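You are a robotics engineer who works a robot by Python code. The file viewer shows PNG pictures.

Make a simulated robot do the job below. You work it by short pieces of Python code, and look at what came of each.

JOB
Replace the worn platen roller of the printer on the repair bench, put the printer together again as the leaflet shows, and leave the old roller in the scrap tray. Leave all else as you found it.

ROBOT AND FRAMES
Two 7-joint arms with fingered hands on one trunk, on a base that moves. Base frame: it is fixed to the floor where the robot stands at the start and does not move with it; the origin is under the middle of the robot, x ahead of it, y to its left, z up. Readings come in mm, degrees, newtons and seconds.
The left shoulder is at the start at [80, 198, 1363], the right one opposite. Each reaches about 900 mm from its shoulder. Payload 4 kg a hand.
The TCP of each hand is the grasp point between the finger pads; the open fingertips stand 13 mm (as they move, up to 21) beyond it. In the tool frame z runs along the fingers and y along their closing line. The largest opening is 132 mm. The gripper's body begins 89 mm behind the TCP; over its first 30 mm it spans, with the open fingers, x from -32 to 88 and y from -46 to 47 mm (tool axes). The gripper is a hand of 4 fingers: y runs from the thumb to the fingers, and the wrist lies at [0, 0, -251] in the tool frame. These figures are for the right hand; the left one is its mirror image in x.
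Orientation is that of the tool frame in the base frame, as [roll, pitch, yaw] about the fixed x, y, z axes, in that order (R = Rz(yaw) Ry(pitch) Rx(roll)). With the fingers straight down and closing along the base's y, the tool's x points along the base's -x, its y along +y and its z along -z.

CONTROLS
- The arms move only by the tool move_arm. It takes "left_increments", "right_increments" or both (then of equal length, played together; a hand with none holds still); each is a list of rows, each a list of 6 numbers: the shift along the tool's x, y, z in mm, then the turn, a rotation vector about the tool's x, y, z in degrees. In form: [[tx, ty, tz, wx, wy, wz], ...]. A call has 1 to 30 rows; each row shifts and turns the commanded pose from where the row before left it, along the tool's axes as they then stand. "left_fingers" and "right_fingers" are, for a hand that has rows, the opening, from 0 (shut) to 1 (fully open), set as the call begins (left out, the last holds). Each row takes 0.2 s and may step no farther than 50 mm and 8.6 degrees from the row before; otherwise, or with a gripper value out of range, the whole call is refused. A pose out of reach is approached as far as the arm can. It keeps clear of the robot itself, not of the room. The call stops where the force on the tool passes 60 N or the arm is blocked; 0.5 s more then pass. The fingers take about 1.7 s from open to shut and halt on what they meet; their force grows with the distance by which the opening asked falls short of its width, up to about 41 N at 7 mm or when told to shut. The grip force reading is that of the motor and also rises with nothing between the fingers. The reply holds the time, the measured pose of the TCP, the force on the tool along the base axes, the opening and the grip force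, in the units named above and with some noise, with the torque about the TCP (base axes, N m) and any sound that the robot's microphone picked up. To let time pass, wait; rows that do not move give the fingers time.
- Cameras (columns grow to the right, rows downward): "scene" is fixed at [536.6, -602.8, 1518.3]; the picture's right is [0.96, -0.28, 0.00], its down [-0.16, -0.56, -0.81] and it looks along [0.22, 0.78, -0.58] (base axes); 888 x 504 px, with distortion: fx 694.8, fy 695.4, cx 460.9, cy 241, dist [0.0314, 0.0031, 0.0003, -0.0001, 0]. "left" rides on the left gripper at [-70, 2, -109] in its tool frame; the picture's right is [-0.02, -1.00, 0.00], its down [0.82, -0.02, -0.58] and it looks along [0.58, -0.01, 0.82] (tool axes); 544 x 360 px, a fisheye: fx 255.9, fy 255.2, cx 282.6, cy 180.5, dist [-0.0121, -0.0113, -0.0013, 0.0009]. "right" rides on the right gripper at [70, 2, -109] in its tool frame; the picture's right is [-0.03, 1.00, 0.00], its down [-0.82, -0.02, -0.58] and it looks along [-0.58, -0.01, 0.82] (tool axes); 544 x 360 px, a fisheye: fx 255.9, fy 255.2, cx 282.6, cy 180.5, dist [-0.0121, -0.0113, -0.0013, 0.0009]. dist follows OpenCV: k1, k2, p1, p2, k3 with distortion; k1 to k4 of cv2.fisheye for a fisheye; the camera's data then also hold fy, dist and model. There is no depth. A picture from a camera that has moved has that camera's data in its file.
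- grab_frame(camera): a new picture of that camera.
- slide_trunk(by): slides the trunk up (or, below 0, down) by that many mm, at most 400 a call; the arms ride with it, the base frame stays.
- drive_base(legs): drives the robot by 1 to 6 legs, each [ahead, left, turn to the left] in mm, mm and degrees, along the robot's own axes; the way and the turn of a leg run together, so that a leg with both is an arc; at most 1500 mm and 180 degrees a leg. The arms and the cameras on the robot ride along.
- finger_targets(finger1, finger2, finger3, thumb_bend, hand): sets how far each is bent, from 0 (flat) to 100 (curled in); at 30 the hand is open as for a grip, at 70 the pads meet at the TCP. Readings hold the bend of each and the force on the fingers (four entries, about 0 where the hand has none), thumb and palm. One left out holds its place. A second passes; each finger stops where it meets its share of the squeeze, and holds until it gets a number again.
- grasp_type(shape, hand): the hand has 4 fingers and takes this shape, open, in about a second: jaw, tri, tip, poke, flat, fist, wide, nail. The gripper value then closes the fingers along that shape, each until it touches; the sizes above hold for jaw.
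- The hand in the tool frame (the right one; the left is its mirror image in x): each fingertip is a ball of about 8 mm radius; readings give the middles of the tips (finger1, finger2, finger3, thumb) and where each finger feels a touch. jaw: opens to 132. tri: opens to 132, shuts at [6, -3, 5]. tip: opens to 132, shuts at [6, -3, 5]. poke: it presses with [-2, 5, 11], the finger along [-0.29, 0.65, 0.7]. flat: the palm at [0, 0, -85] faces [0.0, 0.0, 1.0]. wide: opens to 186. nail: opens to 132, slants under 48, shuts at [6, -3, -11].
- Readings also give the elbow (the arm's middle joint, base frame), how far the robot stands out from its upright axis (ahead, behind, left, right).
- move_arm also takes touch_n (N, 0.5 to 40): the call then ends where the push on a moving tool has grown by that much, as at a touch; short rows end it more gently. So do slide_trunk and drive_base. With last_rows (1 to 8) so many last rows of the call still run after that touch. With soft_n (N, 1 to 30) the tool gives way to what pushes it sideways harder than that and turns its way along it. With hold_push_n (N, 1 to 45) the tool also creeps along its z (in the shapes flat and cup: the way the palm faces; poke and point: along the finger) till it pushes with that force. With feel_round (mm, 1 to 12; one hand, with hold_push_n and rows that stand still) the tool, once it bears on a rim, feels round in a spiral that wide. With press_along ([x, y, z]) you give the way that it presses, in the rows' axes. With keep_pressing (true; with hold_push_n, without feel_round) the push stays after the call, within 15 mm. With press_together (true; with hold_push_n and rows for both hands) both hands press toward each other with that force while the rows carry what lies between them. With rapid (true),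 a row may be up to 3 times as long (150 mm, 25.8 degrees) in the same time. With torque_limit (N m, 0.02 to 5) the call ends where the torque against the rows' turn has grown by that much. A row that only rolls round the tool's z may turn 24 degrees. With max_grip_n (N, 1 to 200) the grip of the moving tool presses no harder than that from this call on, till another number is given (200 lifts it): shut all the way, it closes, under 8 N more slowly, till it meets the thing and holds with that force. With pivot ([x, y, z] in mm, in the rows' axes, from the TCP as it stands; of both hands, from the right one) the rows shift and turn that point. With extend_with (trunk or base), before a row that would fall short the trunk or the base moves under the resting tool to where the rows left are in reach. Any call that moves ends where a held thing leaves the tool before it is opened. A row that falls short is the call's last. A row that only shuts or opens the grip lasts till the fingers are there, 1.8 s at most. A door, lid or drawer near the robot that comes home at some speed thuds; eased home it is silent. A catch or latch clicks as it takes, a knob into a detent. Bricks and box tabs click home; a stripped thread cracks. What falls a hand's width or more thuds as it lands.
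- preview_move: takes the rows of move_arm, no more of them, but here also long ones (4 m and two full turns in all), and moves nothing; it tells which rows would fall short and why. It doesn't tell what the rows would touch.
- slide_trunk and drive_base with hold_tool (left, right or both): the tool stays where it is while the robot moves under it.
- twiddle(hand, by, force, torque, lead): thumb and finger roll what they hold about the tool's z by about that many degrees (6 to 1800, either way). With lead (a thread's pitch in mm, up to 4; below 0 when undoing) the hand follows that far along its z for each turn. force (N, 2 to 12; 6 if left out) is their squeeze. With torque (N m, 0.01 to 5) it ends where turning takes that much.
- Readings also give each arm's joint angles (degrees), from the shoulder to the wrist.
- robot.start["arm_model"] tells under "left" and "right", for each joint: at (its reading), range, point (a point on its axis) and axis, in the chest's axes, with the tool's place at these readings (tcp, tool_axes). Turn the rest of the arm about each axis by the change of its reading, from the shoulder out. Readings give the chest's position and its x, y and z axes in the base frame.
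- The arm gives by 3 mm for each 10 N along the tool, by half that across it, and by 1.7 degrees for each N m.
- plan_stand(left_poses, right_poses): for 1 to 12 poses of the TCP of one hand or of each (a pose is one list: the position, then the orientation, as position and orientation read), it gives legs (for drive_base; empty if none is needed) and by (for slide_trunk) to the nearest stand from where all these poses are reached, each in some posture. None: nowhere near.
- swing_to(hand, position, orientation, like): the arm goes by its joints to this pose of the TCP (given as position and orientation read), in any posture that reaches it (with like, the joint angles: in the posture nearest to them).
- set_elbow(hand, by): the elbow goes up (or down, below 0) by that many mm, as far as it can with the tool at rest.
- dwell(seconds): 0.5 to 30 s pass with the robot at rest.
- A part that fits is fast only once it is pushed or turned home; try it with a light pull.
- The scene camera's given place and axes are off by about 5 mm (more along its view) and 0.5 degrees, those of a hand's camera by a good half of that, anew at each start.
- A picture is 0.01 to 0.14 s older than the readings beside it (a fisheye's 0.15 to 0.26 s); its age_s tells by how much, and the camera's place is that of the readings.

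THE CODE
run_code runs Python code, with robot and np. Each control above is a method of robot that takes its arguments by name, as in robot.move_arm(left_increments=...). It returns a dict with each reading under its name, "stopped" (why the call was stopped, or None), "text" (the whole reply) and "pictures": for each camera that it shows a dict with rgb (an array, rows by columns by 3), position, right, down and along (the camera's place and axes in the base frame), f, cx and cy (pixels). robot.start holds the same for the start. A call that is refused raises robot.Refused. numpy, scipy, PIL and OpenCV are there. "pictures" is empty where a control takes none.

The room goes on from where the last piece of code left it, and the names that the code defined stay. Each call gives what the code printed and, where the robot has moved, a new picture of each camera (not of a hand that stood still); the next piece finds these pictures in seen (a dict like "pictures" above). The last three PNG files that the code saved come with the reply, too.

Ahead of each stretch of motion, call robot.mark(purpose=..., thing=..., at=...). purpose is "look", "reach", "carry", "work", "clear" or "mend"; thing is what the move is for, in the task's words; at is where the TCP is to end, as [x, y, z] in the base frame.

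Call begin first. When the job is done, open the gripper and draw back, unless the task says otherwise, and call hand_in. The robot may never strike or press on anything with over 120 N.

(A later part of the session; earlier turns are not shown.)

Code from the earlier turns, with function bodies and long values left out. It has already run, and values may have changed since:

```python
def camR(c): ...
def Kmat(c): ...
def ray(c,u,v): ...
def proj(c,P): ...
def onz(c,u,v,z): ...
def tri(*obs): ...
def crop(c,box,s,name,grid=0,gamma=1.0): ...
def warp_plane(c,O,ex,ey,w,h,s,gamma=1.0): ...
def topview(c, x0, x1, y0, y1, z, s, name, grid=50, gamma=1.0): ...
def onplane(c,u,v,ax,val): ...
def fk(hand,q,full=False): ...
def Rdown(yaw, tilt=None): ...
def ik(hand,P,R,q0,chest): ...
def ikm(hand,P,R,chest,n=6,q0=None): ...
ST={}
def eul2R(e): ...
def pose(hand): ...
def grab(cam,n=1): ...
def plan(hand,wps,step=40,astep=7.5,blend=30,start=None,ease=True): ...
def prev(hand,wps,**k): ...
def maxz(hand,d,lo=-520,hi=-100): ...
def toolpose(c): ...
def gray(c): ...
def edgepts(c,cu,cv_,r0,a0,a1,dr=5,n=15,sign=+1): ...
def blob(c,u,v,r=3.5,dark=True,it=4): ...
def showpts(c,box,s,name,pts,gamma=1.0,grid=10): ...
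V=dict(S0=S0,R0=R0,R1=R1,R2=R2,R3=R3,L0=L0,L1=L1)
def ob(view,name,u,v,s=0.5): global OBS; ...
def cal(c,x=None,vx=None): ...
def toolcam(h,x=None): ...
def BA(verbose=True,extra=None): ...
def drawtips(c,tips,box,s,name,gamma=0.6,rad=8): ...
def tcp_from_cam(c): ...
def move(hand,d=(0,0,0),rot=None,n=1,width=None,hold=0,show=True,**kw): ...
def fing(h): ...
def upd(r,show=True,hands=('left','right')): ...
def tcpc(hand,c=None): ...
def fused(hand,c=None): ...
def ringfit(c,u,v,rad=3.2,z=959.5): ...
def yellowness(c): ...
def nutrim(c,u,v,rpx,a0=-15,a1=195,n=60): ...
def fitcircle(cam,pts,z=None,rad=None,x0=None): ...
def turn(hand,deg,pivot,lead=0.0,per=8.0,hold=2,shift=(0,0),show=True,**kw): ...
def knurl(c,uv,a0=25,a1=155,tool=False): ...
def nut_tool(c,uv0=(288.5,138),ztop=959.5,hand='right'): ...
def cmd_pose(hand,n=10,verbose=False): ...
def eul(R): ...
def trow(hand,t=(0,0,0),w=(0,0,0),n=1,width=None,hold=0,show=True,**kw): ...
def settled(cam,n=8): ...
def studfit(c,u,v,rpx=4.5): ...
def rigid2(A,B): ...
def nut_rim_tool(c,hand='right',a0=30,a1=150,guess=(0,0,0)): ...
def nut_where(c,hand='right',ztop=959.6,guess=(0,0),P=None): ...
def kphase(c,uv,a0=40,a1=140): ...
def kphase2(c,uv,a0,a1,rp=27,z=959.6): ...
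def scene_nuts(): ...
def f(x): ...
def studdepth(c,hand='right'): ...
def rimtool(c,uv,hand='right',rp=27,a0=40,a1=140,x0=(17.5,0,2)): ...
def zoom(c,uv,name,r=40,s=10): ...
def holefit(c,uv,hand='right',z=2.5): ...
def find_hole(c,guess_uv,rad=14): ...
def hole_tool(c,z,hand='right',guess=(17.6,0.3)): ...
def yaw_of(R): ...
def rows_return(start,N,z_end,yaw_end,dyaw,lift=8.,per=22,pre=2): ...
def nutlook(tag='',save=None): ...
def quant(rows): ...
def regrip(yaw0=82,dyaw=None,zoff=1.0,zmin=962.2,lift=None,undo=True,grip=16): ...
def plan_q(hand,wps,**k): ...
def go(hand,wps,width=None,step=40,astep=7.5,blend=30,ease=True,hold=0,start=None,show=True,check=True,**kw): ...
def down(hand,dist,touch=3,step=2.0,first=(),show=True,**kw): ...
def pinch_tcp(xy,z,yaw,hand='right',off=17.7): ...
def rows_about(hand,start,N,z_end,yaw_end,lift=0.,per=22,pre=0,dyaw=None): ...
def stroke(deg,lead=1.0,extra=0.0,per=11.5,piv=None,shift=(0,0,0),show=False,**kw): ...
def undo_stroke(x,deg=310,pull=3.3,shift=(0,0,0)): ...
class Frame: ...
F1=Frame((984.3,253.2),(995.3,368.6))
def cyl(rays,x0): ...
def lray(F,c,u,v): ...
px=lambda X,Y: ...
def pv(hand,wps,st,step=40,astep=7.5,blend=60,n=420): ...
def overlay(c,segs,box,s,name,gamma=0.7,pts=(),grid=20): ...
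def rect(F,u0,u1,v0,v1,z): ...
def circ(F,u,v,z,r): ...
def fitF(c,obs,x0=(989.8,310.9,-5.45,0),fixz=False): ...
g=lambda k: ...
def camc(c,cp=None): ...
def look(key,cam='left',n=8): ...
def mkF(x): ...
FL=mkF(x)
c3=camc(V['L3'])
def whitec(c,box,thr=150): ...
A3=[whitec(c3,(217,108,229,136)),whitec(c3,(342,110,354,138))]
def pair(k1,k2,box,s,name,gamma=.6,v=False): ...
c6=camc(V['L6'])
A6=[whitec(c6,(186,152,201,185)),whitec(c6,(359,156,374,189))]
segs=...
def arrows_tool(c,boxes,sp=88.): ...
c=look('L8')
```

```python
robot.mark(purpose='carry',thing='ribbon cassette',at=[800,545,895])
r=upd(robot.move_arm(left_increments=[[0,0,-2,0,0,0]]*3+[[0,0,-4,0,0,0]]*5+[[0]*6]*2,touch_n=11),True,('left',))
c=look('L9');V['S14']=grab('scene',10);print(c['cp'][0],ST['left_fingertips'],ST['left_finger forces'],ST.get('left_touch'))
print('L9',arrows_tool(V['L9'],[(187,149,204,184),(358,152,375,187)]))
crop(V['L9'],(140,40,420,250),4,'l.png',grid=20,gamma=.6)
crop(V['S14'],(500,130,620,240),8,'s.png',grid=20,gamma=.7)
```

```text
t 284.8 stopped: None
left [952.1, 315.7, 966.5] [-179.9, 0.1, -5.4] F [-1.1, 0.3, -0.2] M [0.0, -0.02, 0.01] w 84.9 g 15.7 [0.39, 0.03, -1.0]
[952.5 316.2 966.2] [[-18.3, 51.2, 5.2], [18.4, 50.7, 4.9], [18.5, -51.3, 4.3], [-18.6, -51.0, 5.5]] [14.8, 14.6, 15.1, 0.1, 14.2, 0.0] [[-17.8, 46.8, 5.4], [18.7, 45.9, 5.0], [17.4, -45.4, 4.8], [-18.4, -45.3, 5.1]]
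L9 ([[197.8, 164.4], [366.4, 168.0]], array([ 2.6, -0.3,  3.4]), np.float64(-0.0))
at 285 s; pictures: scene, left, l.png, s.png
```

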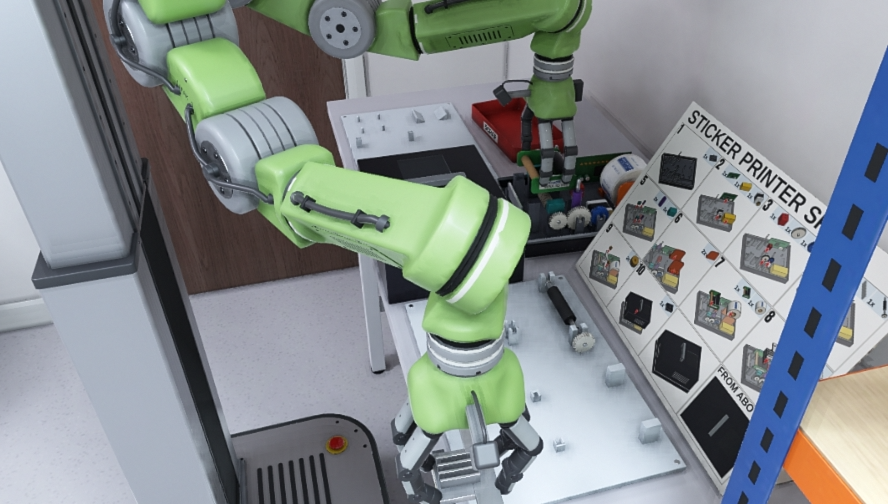

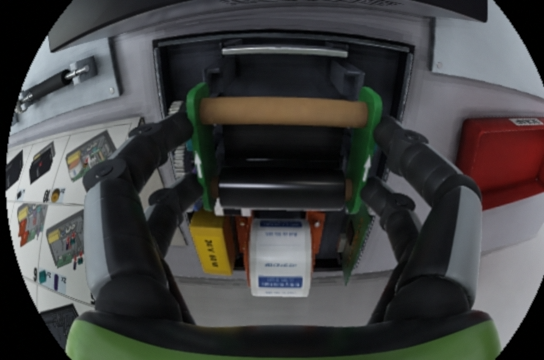

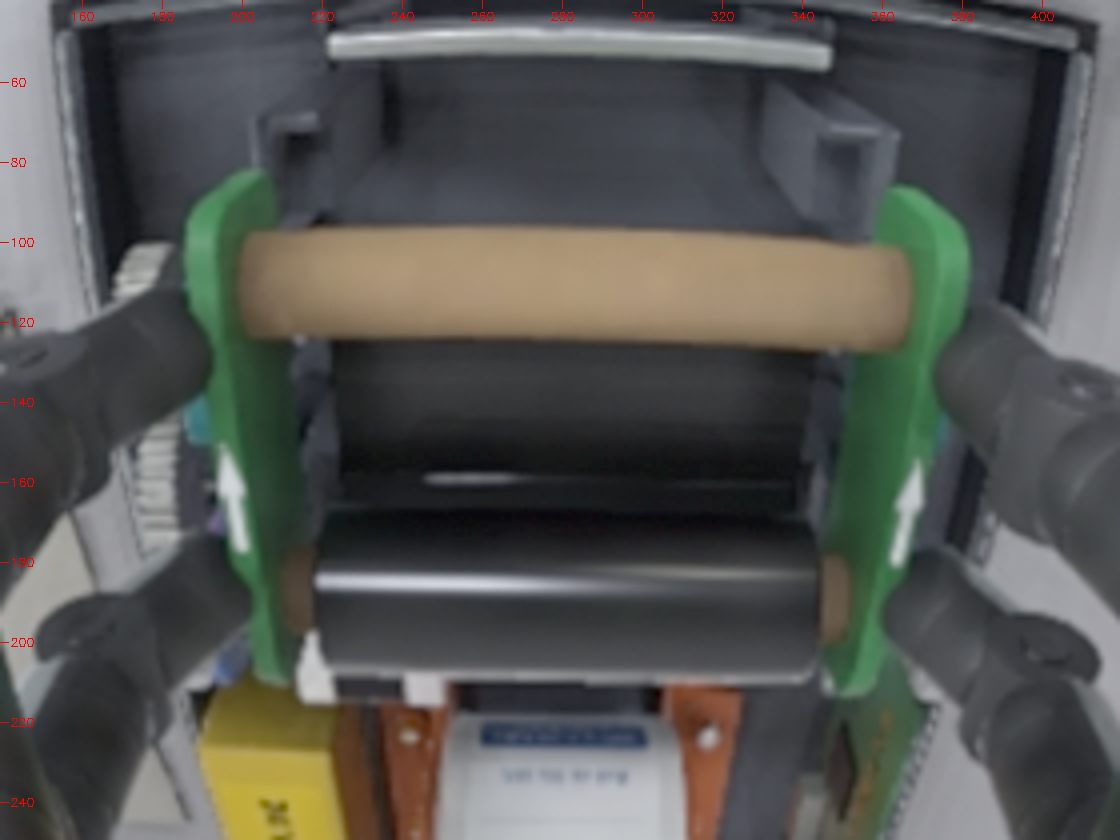

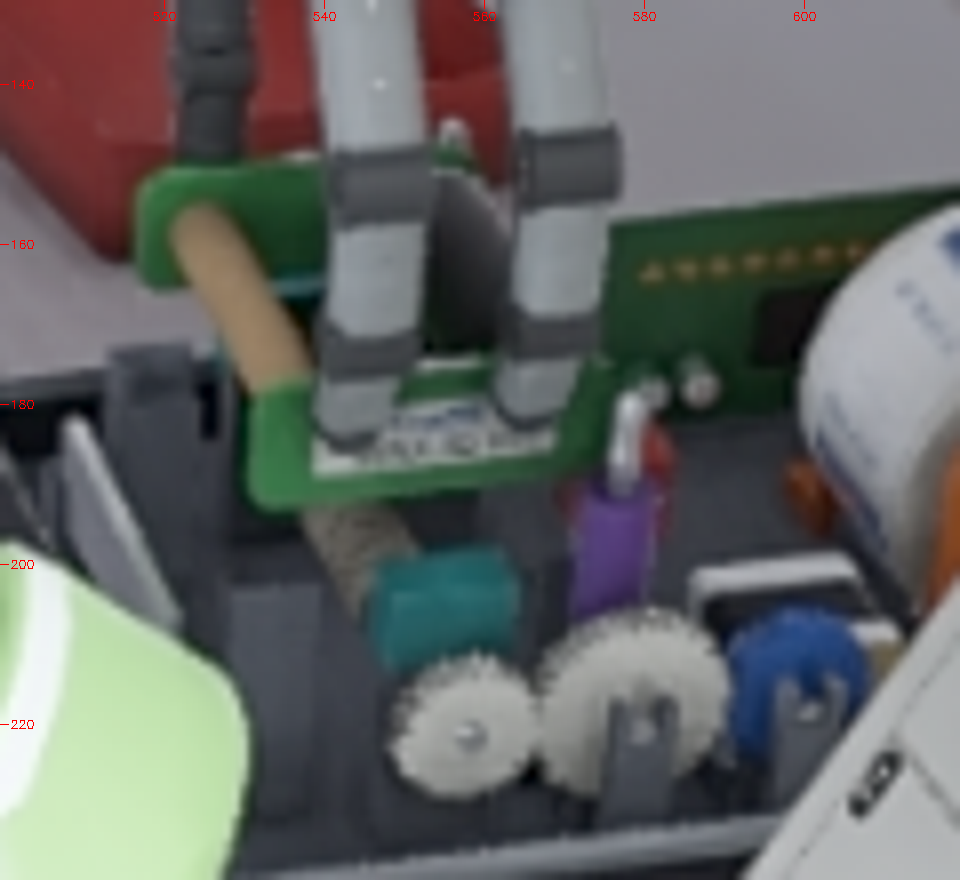

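```python
CAS_26=V['L9']['cp']
s=cal(V['S14']);n=F1.R[:,1]
for nm,(x,y),v in [('top',(430,362),-46.5),('top outer',(300,385),-46.5),('bot',(300,510),-46.5),('bot',(500,490),-46.5),('front',(249,450),-46.5),('post top L',(232,590),-49.5),('post top R',(318,585),-49.5),('cap top fr',(392,595),-64.7),('cap top rear',(518,585),-64.7),('cap bot fr',(392,672),-64.7),('shaft',(470,735),-84)]:
    u_,v_=500+x/8-.5,130+y/8-.5
    o,d=ray(s,u_,v_);P0=F1.w([0,v,0]);t=((P0-o)@n)/(d@n);print(nm,F1.l(o+t*d).round(1))
```

```text
top [-38.4 -46.5 966.1]
top outer [-64.9 -46.5 963.9]
bot [-63.1 -46.5 934.7]
bot [-21.3 -46.5 934.3]
front [-74.5 -46.5 950.1]
post top L [-77.1 -49.5 919.3]
post top R [-59.1 -49.5 918.2]
cap top fr [-48.6 -64.7 924.2]
cap top rear [-22.4 -64.7 923.2]
cap bot fr [-47.3 -64.7 905.5]
shaft [-36.7 -84.  901.7]
at 285 s; pictures: none, as the robot has not moved
```

```python
R_=CAS_26[1];P=CAS_26[0]
wps=[(P+[0,0,42],R_,25),((905,545,995),R_,70),((790,552,950),R_,30),((790,552,900),R_)]
print(pv('left',wps,CAS_26))
r=go('left',wps,step=36,start=CAS_26)
r=down('left',14,touch=2.5,step=1.5)
c=look('L10');print(c['cp'][0],ST['left_finger forces'])
print('L10',arrows_tool(V['L10'],[(187,149,204,184),(358,152,375,187)]))
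```

```text
(13, 'every row is in reach | left ')
t 288.1 stopped: None
left [789.1, 552.1, 900.4] [180.0, 0.1, -5.4] F [1.0, 1.2, -0.4] M [-0.01, 0.01, -0.01] w 84.8 g 16.0 
t 290.6 stopped: stopped in row 10 (left hand): the force on the tool changed by as much as was asked; the commanded pose now lies on the row's line, as far along as the tool got
left [790.1, 552.5, 891.2] [180.0, 0.1, -5.4] F [-0.5, -1.1, -1.2] M [-0.01, 0.01, -0.01] w 84.8 g 16.2 
[789.8 551.9 888.2] [14.6, 14.5, 15.0, 0.0, 14.1, 0.0]
L10 ([[197.8, 164.0], [366.4, 168.2]], array([ 2.6, -0.3,  3.5]), np.float64(-0.3))
at 291 s; pictures: scene, left
```

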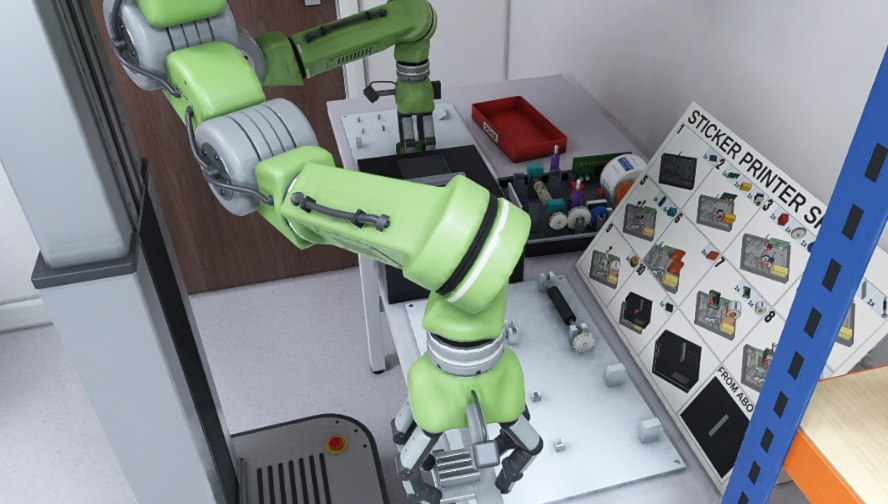

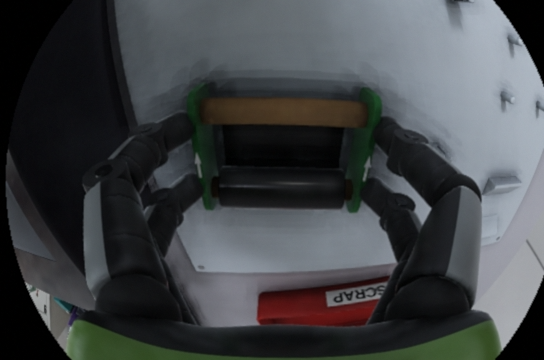

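```python
robot.mark(purpose='clear',thing='ribbon cassette',at=[790,552,940])
r=upd(robot.move_arm(left_increments=[[0,0,0.5,0,0,0]]+[[0]*6]*2,left_fingers=110/132),True,('left',))
c=look('L11');CAS_PARK=c['cp'];print(c['cp'][0])
print('L11',arrows_tool(V['L11'],[(185,147,206,188),(356,150,377,190)]))
V['S15']=grab('scene',12)
crop(V['S15'],(505,150,615,245),10,'s.png',grid=10,gamma=.6)
crop(V['L11'],(140,40,420,250),3,'l.png',grid=20,gamma=.6)
```

```text
t 292.6 stopped: None
left [789.4, 551.9, 887.6] [-179.9, 0.1, -5.4] F [0.1, 0.4, 0.7] M [-0.02, 0.01, 0.01] w 108.7 g 0.1 [0.51, 0.02, -0.71]
[789.9 552.  887.7]
L11 ([[197.6, 165.1], [367.9, 169.5]], array([ 2.3, -0.7,  1.9]), np.float64(-0.3))
at 293 s; pictures: scene, left, s.png, l.png
```

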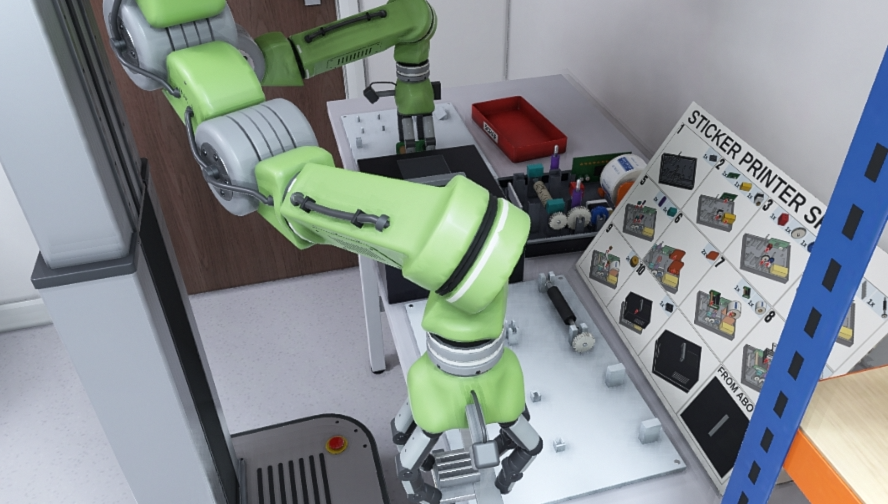

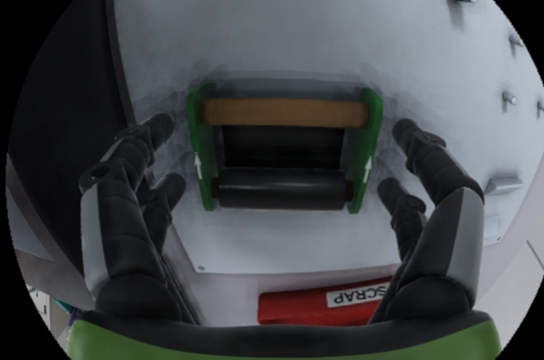

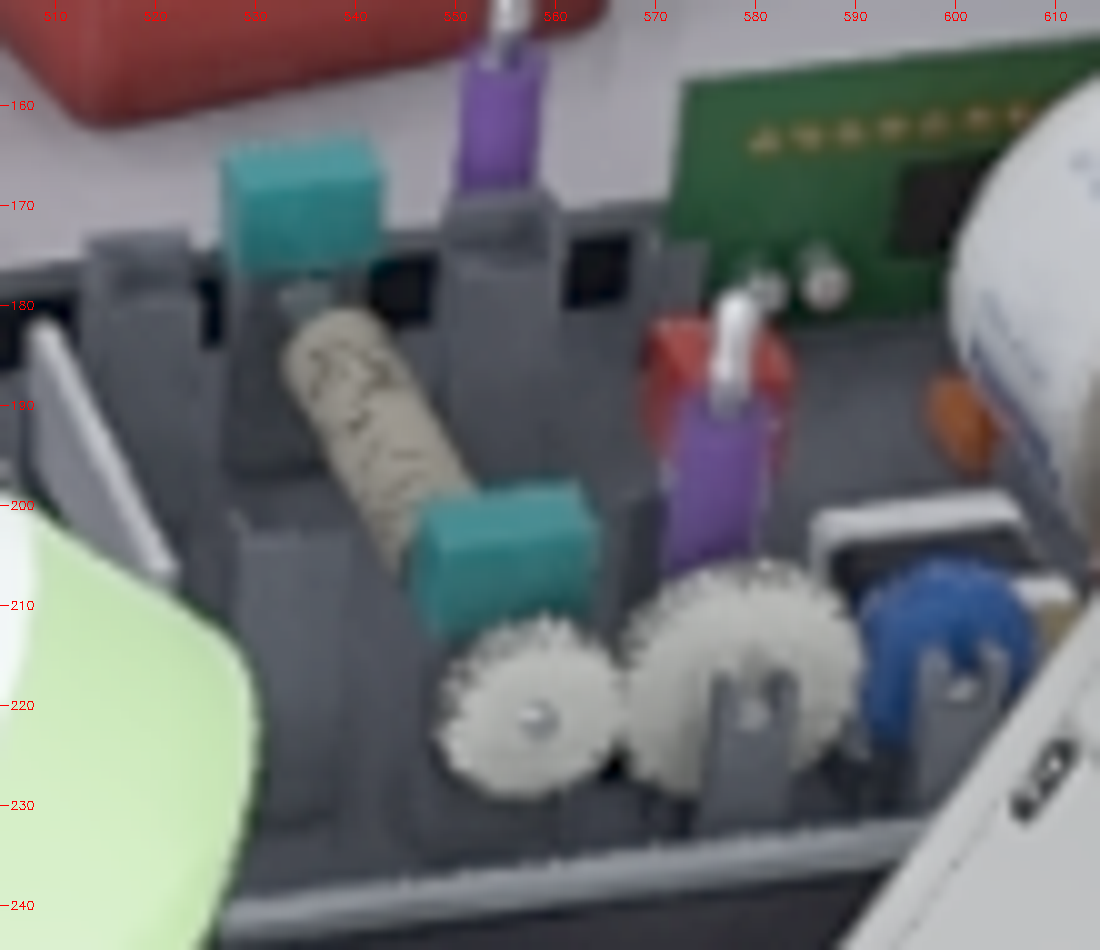

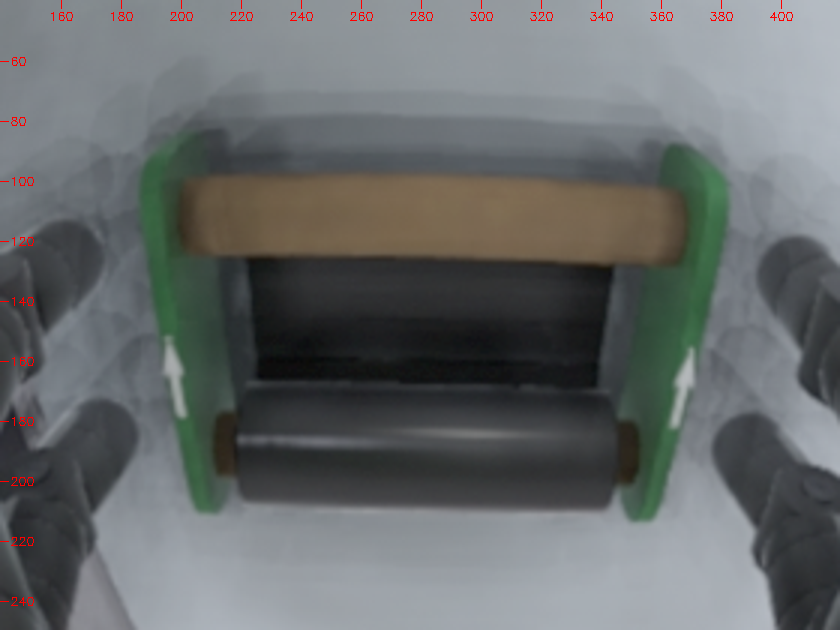

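```python
c3=camc(V['L3']);c7=camc(V['L7']);c9=camc(V['L9']);s=cal(V['S15'])
crop(V['L3'],(60,90,220,260),6,'l.png',grid=20,gamma=.7)
crop(V['S15'],(560,80,720,290),5,'s.png',grid=20,gamma=.9)
print('leaflet corner',onz(s,576.5,267,855), onz(c3,156,107,855))
for z in(900,950,1000,1050,1100): print(z,onz(s,693.5,101,z).round(0))
# sensor
for a,b in[((288,181),(285,223)),((310,181),(312,223))]:
    P,e=tri((c3,*a),(c7,*b));print('sensor',FL.l(P).round(1),e)
```

```text
leaflet corner [953.4 167.7 855. ] [952.6 176.8 855. ]
900 [1394.  567.  900.]
950 [1326.  474.  950.]
1000 [1258.  381. 1000.]
1050 [1190.  288. 1050.]
1100 [1122.  194. 1100.]
sensor [ 29.6   3.7 913.8] [0.6, 0.6]
sensor [ 29.1  23.6 914. ] [0.6, 0.6]
at 293 s; pictures: l.png, s.png
```

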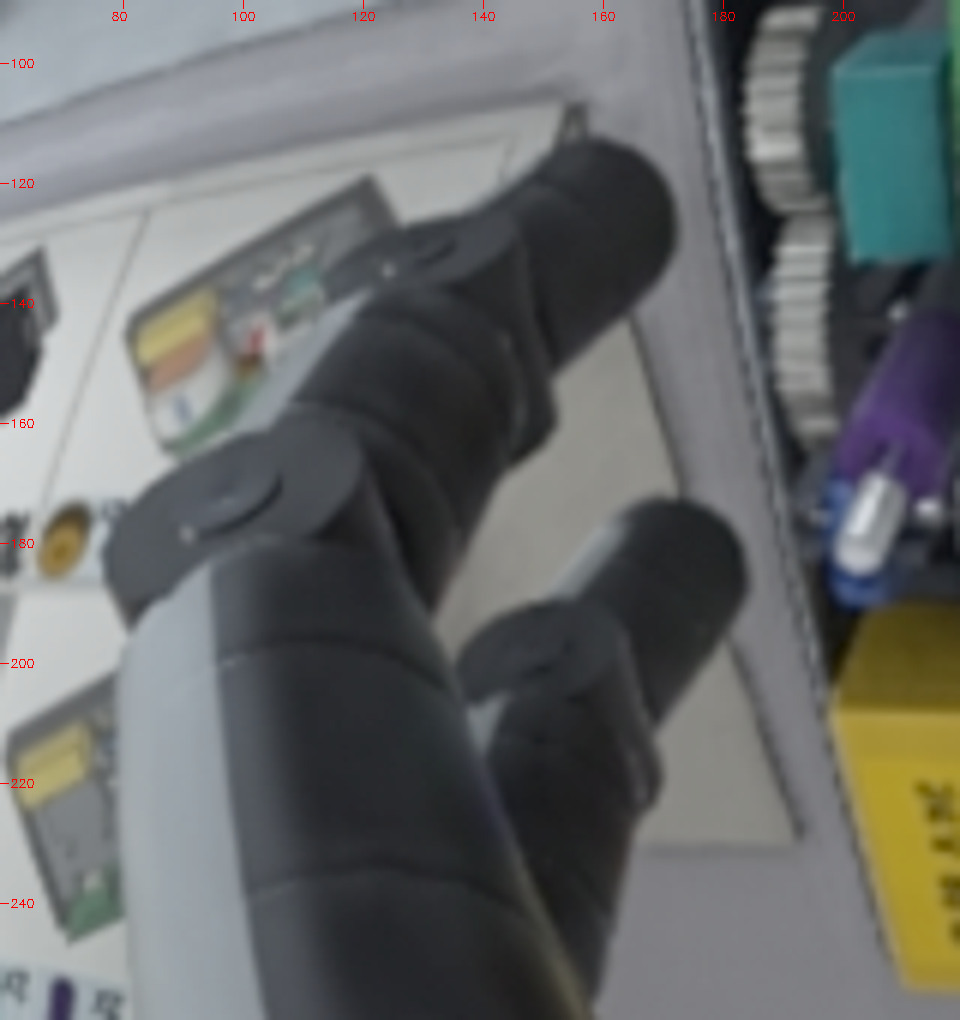

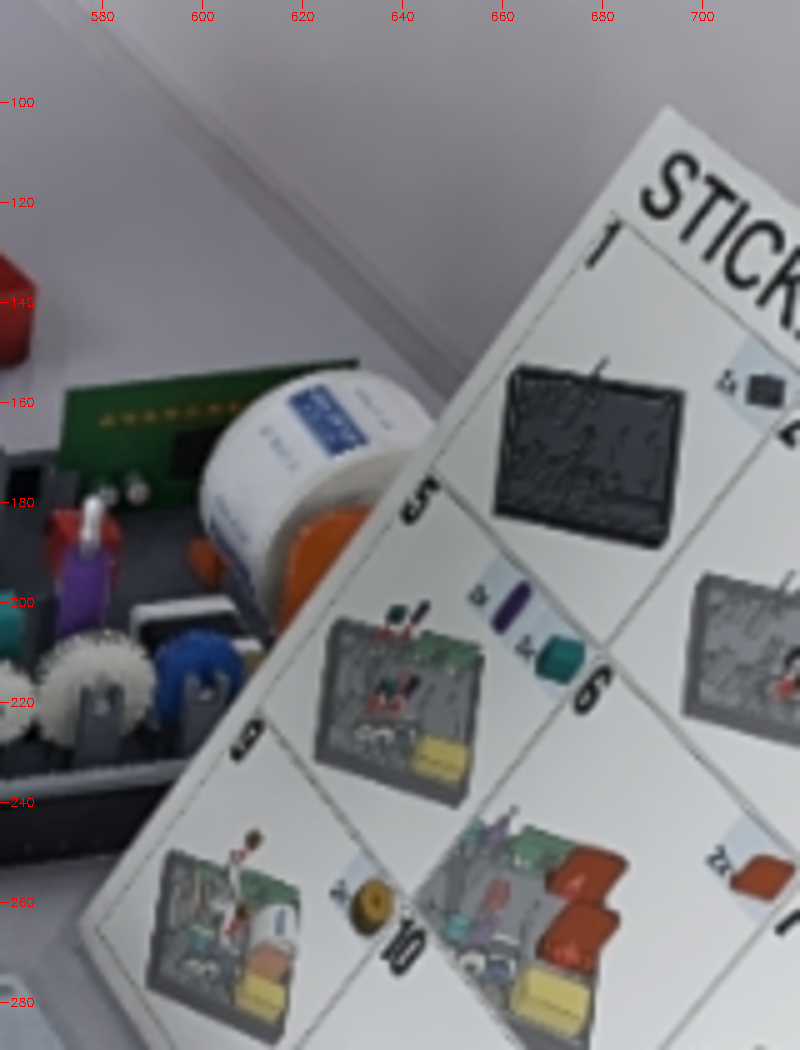

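```python
a=onz(c3,156,107,855);b=onz(c3,192.5,229,855);print(a,b)
# bottom edge of the leaflet in the scene picture gives its yaw
p1=onz(s,576.5,267,855);p2=onz(s,715,487,855);print(p1,p2,np.degrees(np.arctan2(*(p1-p2)[[1,0]])))
d=(p1-p2)/np.linalg.norm(p1-p2)
o,dd=ray(s,693.5,101);t=((p1-o)@d)/(dd@d);top=o+t*dd;print('top corner',top)
for z in (910,930,950,980,1010):
    P=p1+(top-p1)*(z-855)/(top[2]-855);print(z,F1.l(P).round(0))
```

```text
[952.6 176.8 855. ] [1136.7  170.4  855. ]
[953.4 167.7 855. ] [ 937.4 -236.1  855. ] 87.72880493570572
top corner [1098.6  161.9 1117.5]
910 [   8. -144.  910.]
930 [  19. -144.  930.]
950 [  30. -143.  950.]
980 [  46. -142.  980.]
1010 [  63. -141. 1010.]
at 293 s; pictures: none, as the robot has not moved
```

```python
FL=mkF([990.4,313.0,-5.35,0.0])
R_=CAS_PARK[1];P=CAS_PARK[0]
T=FL.w([-18,58,955])
robot.mark(purpose='reach',thing='bearing cap (left)',at=FL.w([-18,58,926]).round().tolist())
r=go('left',[(P+[0,0,45],R_)],step=25,start=CAS_PARK,ease=False,show=False) if False else None
wps=[(P+[0,0,60],R_,25),((880,510,985),R_,50),(FL.w([-24,58,990]),R_,25),(T,R_)]
print(pv('left',wps,CAS_PARK))
rows,poses=plan('left',wps,34,7.5,30,CAS_PARK,True)
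print([p[0].round().tolist() for p in poses])
```

```text
(11, 'every row is in reach | left ')
[[790.0, 552.0, 900.0], [790.0, 552.0, 926.0], [803.0, 546.0, 952.0], [830.0, 533.0, 964.0], [856.0, 520.0, 975.0], [880.0, 501.0, 982.0], [901.0, 478.0, 986.0], [919.0, 452.0, 987.0], [937.0, 425.0, 988.0], [954.0, 399.0, 989.0], [971.0, 376.0, 980.0], [977.0, 373.0, 963.0], [978.0, 372.0, 955.0]]
at 293 s; pictures: scene
```

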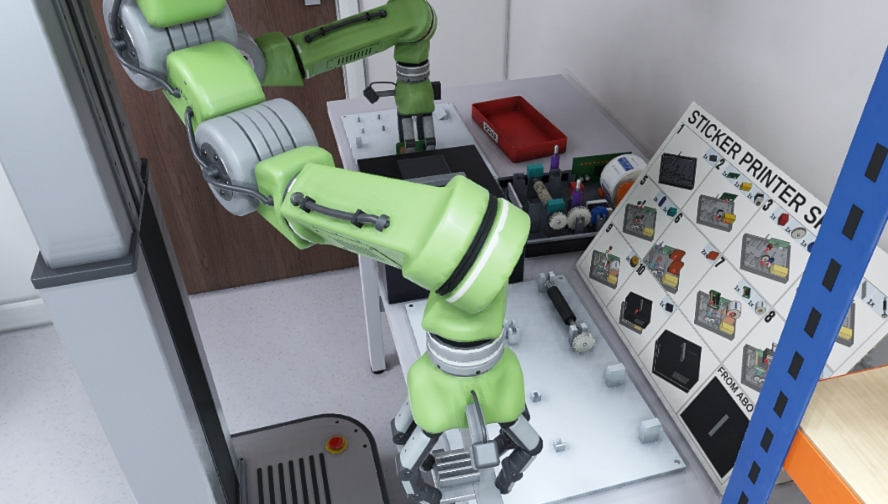

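```python
def go2(hand,wps,k,width,start=None,step=34,astep=7.5,blend=30,hold=2,width0=None,**kw):
    """one path; the new opening is set after the first k rows"""
    start=start or cmd_pose(hand,8)
    rows,poses=plan(hand,wps,step,astep,blend,start,True);rows=quant(rows)
    t=robot.preview_move(**{hand+'_increments':rows})['text']
    if 'every row is in reach' not in t: raise RuntimeError('PREVIEW: '+t)
    a={} if width0 is None else {hand+'_fingers':width0/132.}
    r=upd(robot.move_arm(**{hand+'_increments':rows[:k]},**a),False)
    if r['stopped']: print(r['text']);return r
    return upd(robot.move_arm(**{hand+'_increments':rows[k:]+[[0]*6]*hold,hand+'_fingers':width/132.},**kw),True,(hand,))
r=go2('left',wps,2,70,start=CAS_PARK)
c=look('L12');V['S16']=grab('scene',10);print(c['cp'][0],ST['left_fingertips'],ST['left_bend'])
segs=[rect(FL,-49.2,-22.6,s_*51,s_*64.7,924.7) for s_ in(-1,1)]+[circ(FL,0,s_*58,959.1,3) for s_ in(-1,1)]
overlay(c,segs,(60,30,400,270),4,'l.png',.6)
```

```text
t 296.2 stopped: None
left [978.7, 371.0, 956.5] [-179.9, 0.1, -5.4] F [0.2, -0.2, -0.2] M [0.01, -0.02, -0.03] w 69.7 g 0.0 [0.18, -0.37, -0.74]
[978.  372.3 954.9] [[-17.7, 43.7, 5.2], [18.1, 42.9, 5.3], [18.2, -41.4, 4.7], [-17.8, -43.8, 4.9]] [49.0, 49.0, 49.0, 49.0]
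at 296 s; pictures: scene, left, l.png
```

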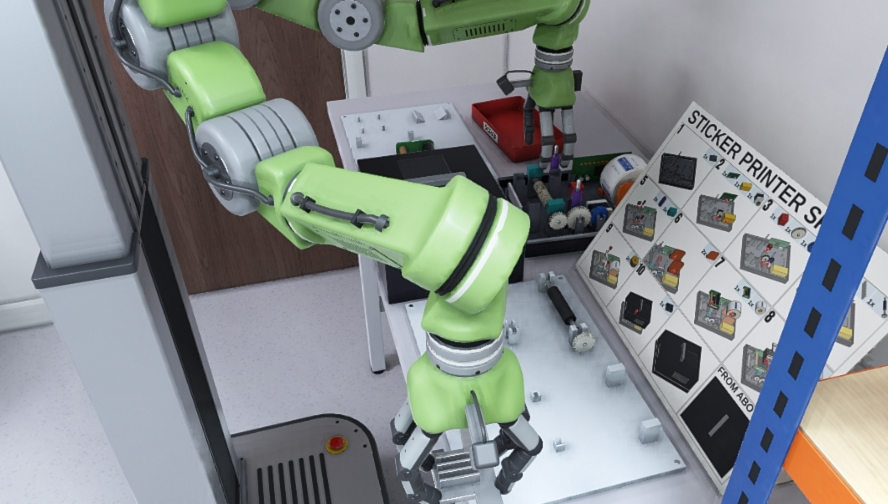

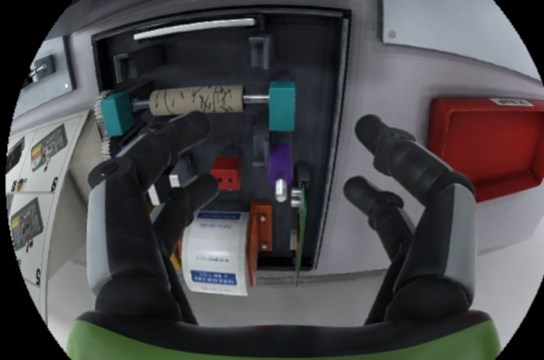

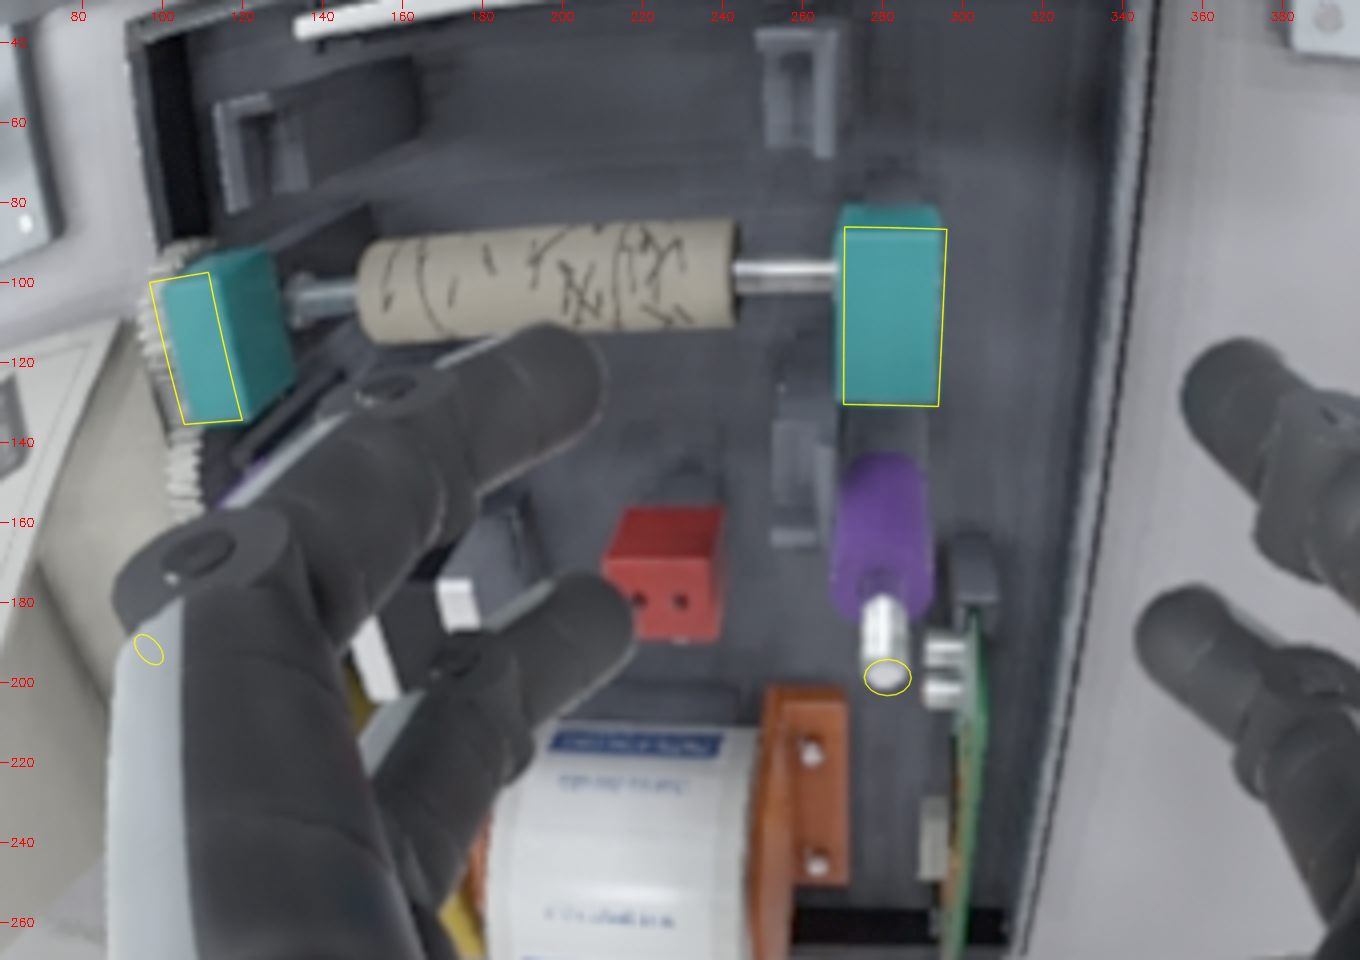

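```python
def onF(c,F,px,ax,val):
    o,d=ray(c,*px);o=F.l(o);d=F.R.T@d;return o+d*(val-o[ax])/d[ax]
c12=camc(V['L12'])
for nm,px in [('shaft',(255,97.5)),('shaft2',(142,104)),('rub end +v',(243.3,98)),('rub top',(240,84.6)),('rub bot',(240,111.3)),('collar',(133,104))]:
    print(nm,onF(c12,FL,px,0,-36).round(1),onF(c12,FL,px,2,899).round(1))
G=FL.w([-18,57.5,926.2])
r=go('left',[(G,R_)],step=10,start=V['L12']['cp'],hold=2)
c=look('L13');V['S17']=grab('scene',10);print(c['cp'][0],ST['left_finger forces'])
overlay(c,segs,(150,50,400,260),5,'l.png',.6)
```

```text
shaft [-36.   40.2 902.4] [-35.   39.9 899. ]
shaft2 [-36.  -40.7 903.9] [-34.5 -43.7 899. ]
rub end +v [-36.   32.8 903.4] [-34.7  32.2 899. ]
rub top [-36.   24.9 866. ] [-43.9  30.3 899. ]
rub bot [-36.   34.6 929.1] [-25.3  29.6 899. ]
collar [-36.  -50.2 901.4] [-35.3 -51.8 899. ]
t 297.9 stopped: None
left [978.2, 372.6, 925.5] [-179.9, 0.1, -5.4] F [-0.4, -0.9, 0.6] M [0.0, -0.04, 0.0] w 69.7 g 0.1 [0.37, -0.01, -0.11]
[977.8 372.  926.4] [0.1, 0.1, 0.0, 0.0, 0.1, 0.0]
at 298 s; pictures: scene, left, l.png
```

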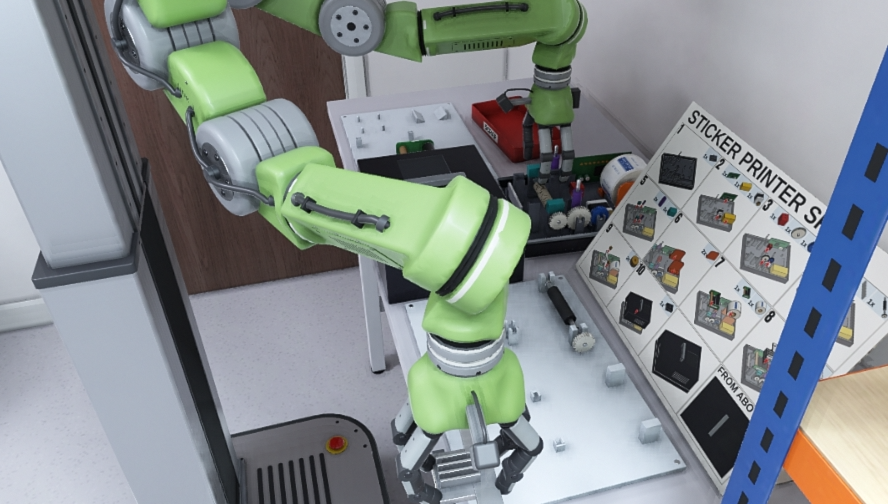

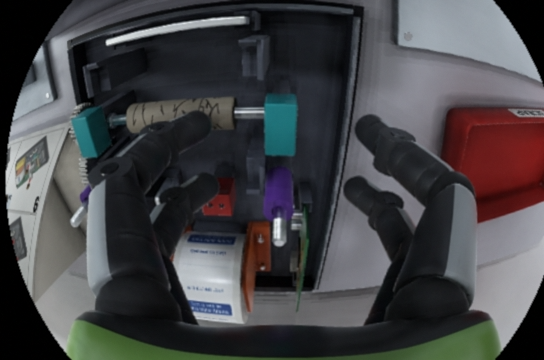

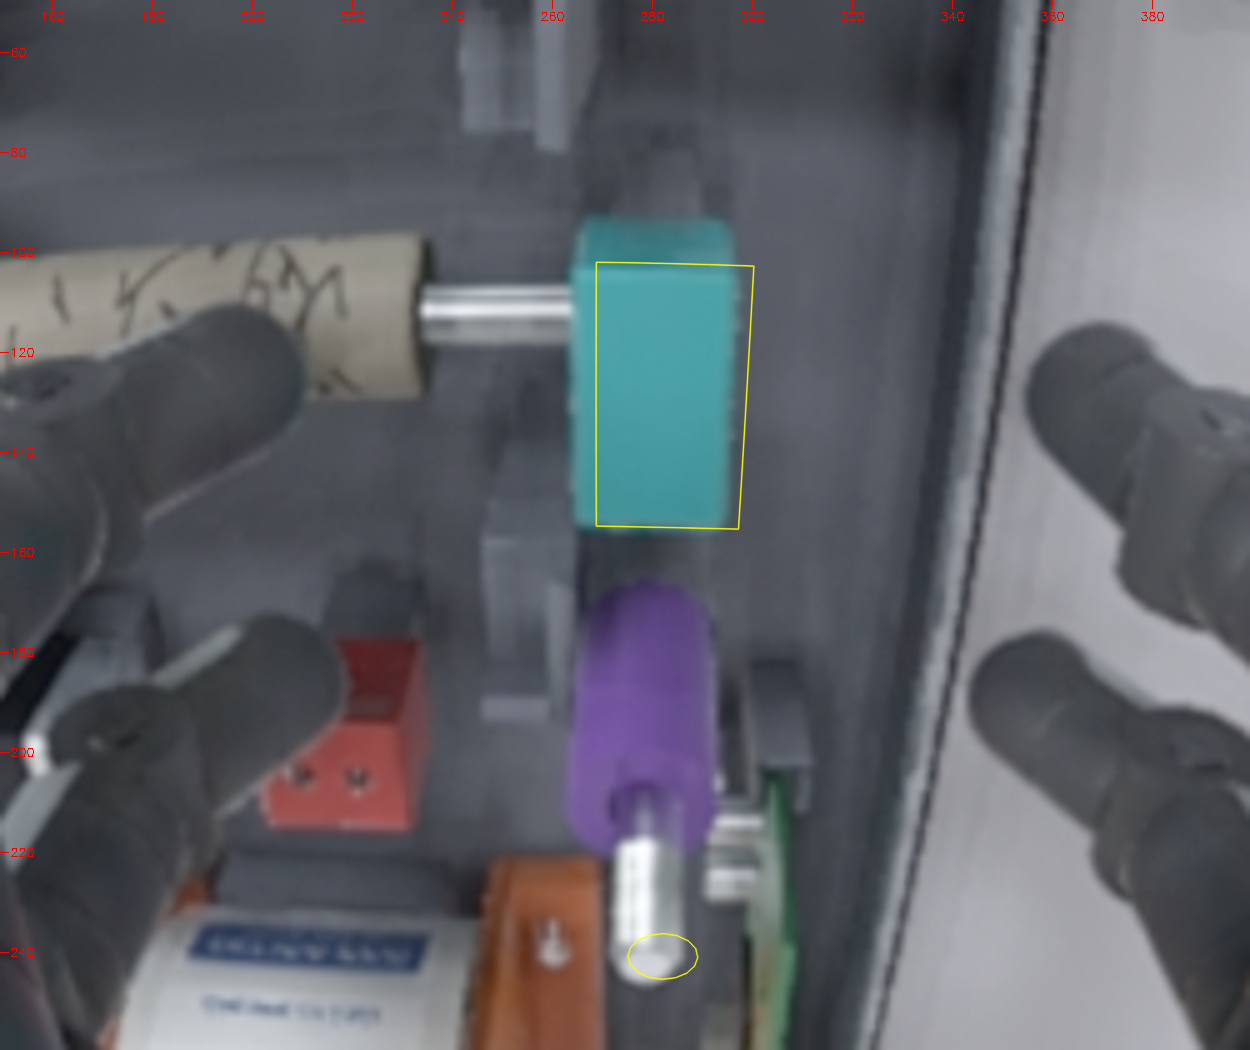

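```python
r=upd(robot.finger_targets(finger1=80,thumb_bend=80,hand='left'),True,('left',))
print(ST['left_fingertips'],ST['left_bend'],ST['left_finger forces'],ST.get('left_touch'))
c=look('L14')
overlay(c,[],(150,50,400,260),4,'l.png',.6)
```

```text
t 299.2 stopped: None
left [978.7, 373.8, 926.3] [-179.9, 0.1, -5.5] F [0.0, 3.7, 2.1] M [0.03, 0.01, -0.08] w 11.2 g 6.1 [-0.07, 1.03, 0.16]
[[-18.8, 18.6, 2.4], [18.1, 42.9, 5.3], [18.2, -41.4, 4.7], [-18.1, -7.6, 2.4]] [64.0, 49.0, 49.0, 68.0] [4.5, 0.1, 0.0, 0.0, 8.4, 0.1] [[-18.2, 14.2, 3.1], None, None, [-17.7, -0.6, 3.2]]
at 299 s; pictures: scene, left, l.png
```

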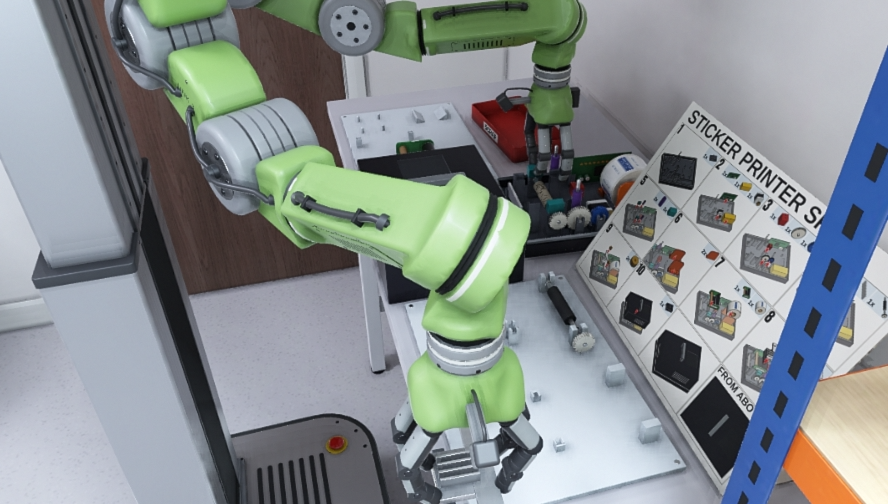

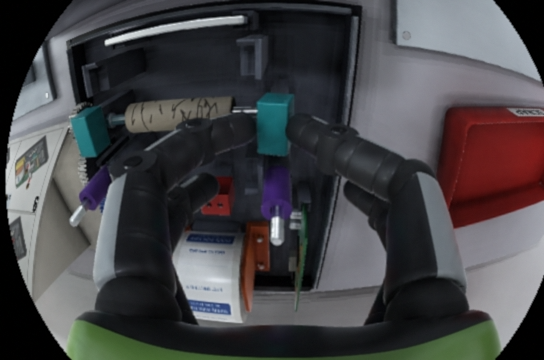

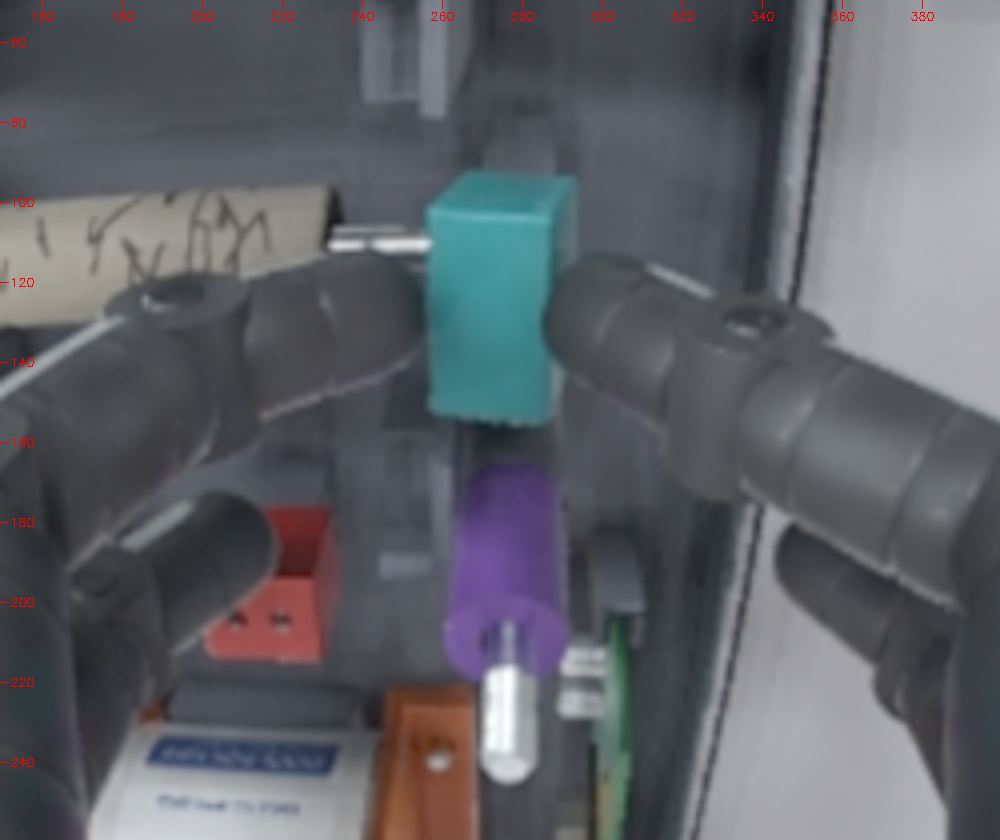

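```python
robot.mark(purpose='mend',thing='bearing cap (left)',at=G.round().tolist())
r=upd(robot.finger_targets(finger1=62,thumb_bend=62,hand='left'),True,('left',))
print(ST['left_fingertips'],ST['left_bend'],ST['left_finger forces'],ST.get('left_touch'))
c=look('L15')
overlay(c,segs,(150,50,400,260),4,'l.png',.6)
```

```text
t 300.5 stopped: None
left [976.9, 372.2, 925.3] [-179.9, 0.1, -5.4] F [0.5, -0.5, 0.9] M [0.02, 0.0, 0.01] w 25.7 g 0.1 [0.17, 0.81, 0.41]
[[-17.0, 20.1, 3.6], [18.1, 42.9, 5.3], [18.2, -41.4, 4.7], [-17.9, -20.7, 4.8]] [63.0, 49.0, 49.0, 62.0] [0.0, 0.1, 0.0, 0.0, 0.1, 0.1] None
at 300 s; pictures: scene, left, l.png
```

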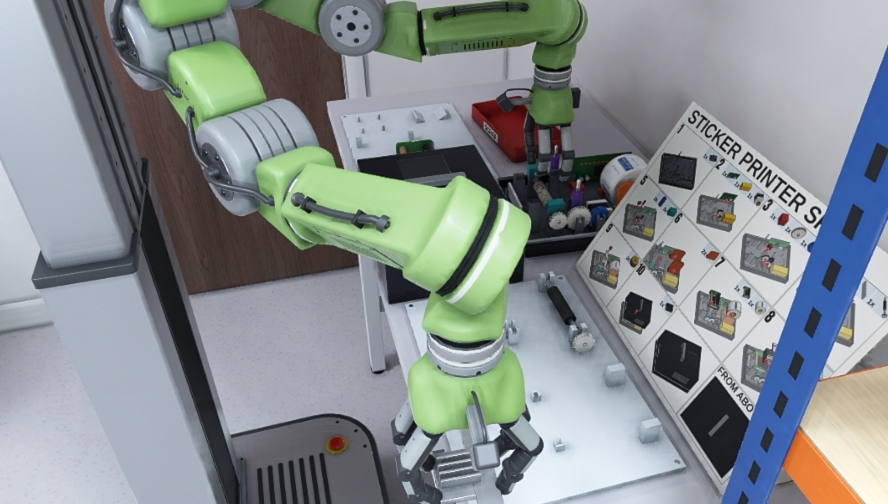

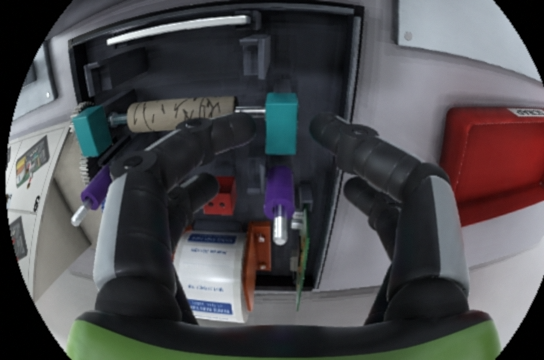

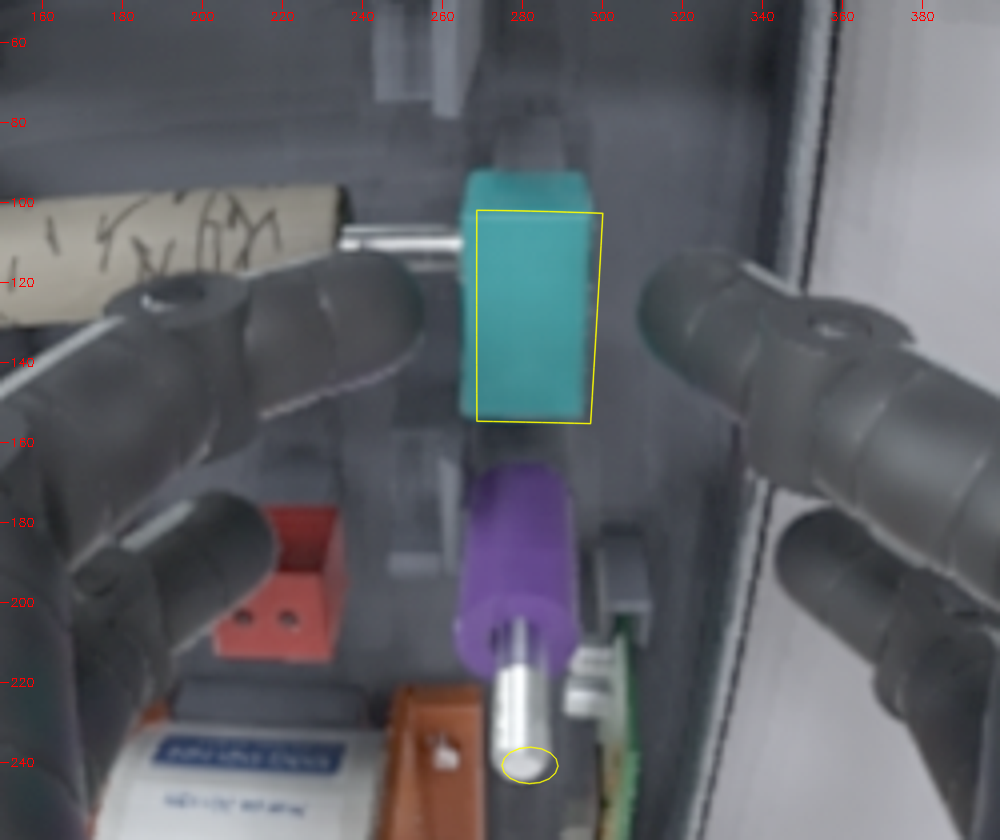

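```python
r=upd(robot.finger_targets(finger1=69.5,thumb_bend=70,hand='left'),True,('left',))
print(ST['left_fingertips'],ST['left_bend'],ST['left_finger forces'],ST.get('left_touch'))
c=look('L16')
overlay(c,segs,(150,50,400,260),4,'l.png',.6)
```

```text
t 301.8 stopped: None
left [978.9, 373.5, 927.9] [-179.9, 0.1, -5.5] F [0.4, 4.2, 2.0] M [0.04, 0.06, -0.07] w 10.6 g 7.4 [0.17, 1.47, 0.74]
[[-18.3, 17.6, 7.2], [18.1, 42.9, 5.3], [18.2, -41.4, 4.7], [-18.1, -8.4, 5.9]] [63.0, 49.0, 49.0, 70.0] [5.8, 0.1, 0.0, 0.0, 9.9, 0.0] [[-17.8, 12.0, 6.2], None, None, [-18.4, -3.3, 6.1]]
at 302 s; pictures: scene, left, l.png
```

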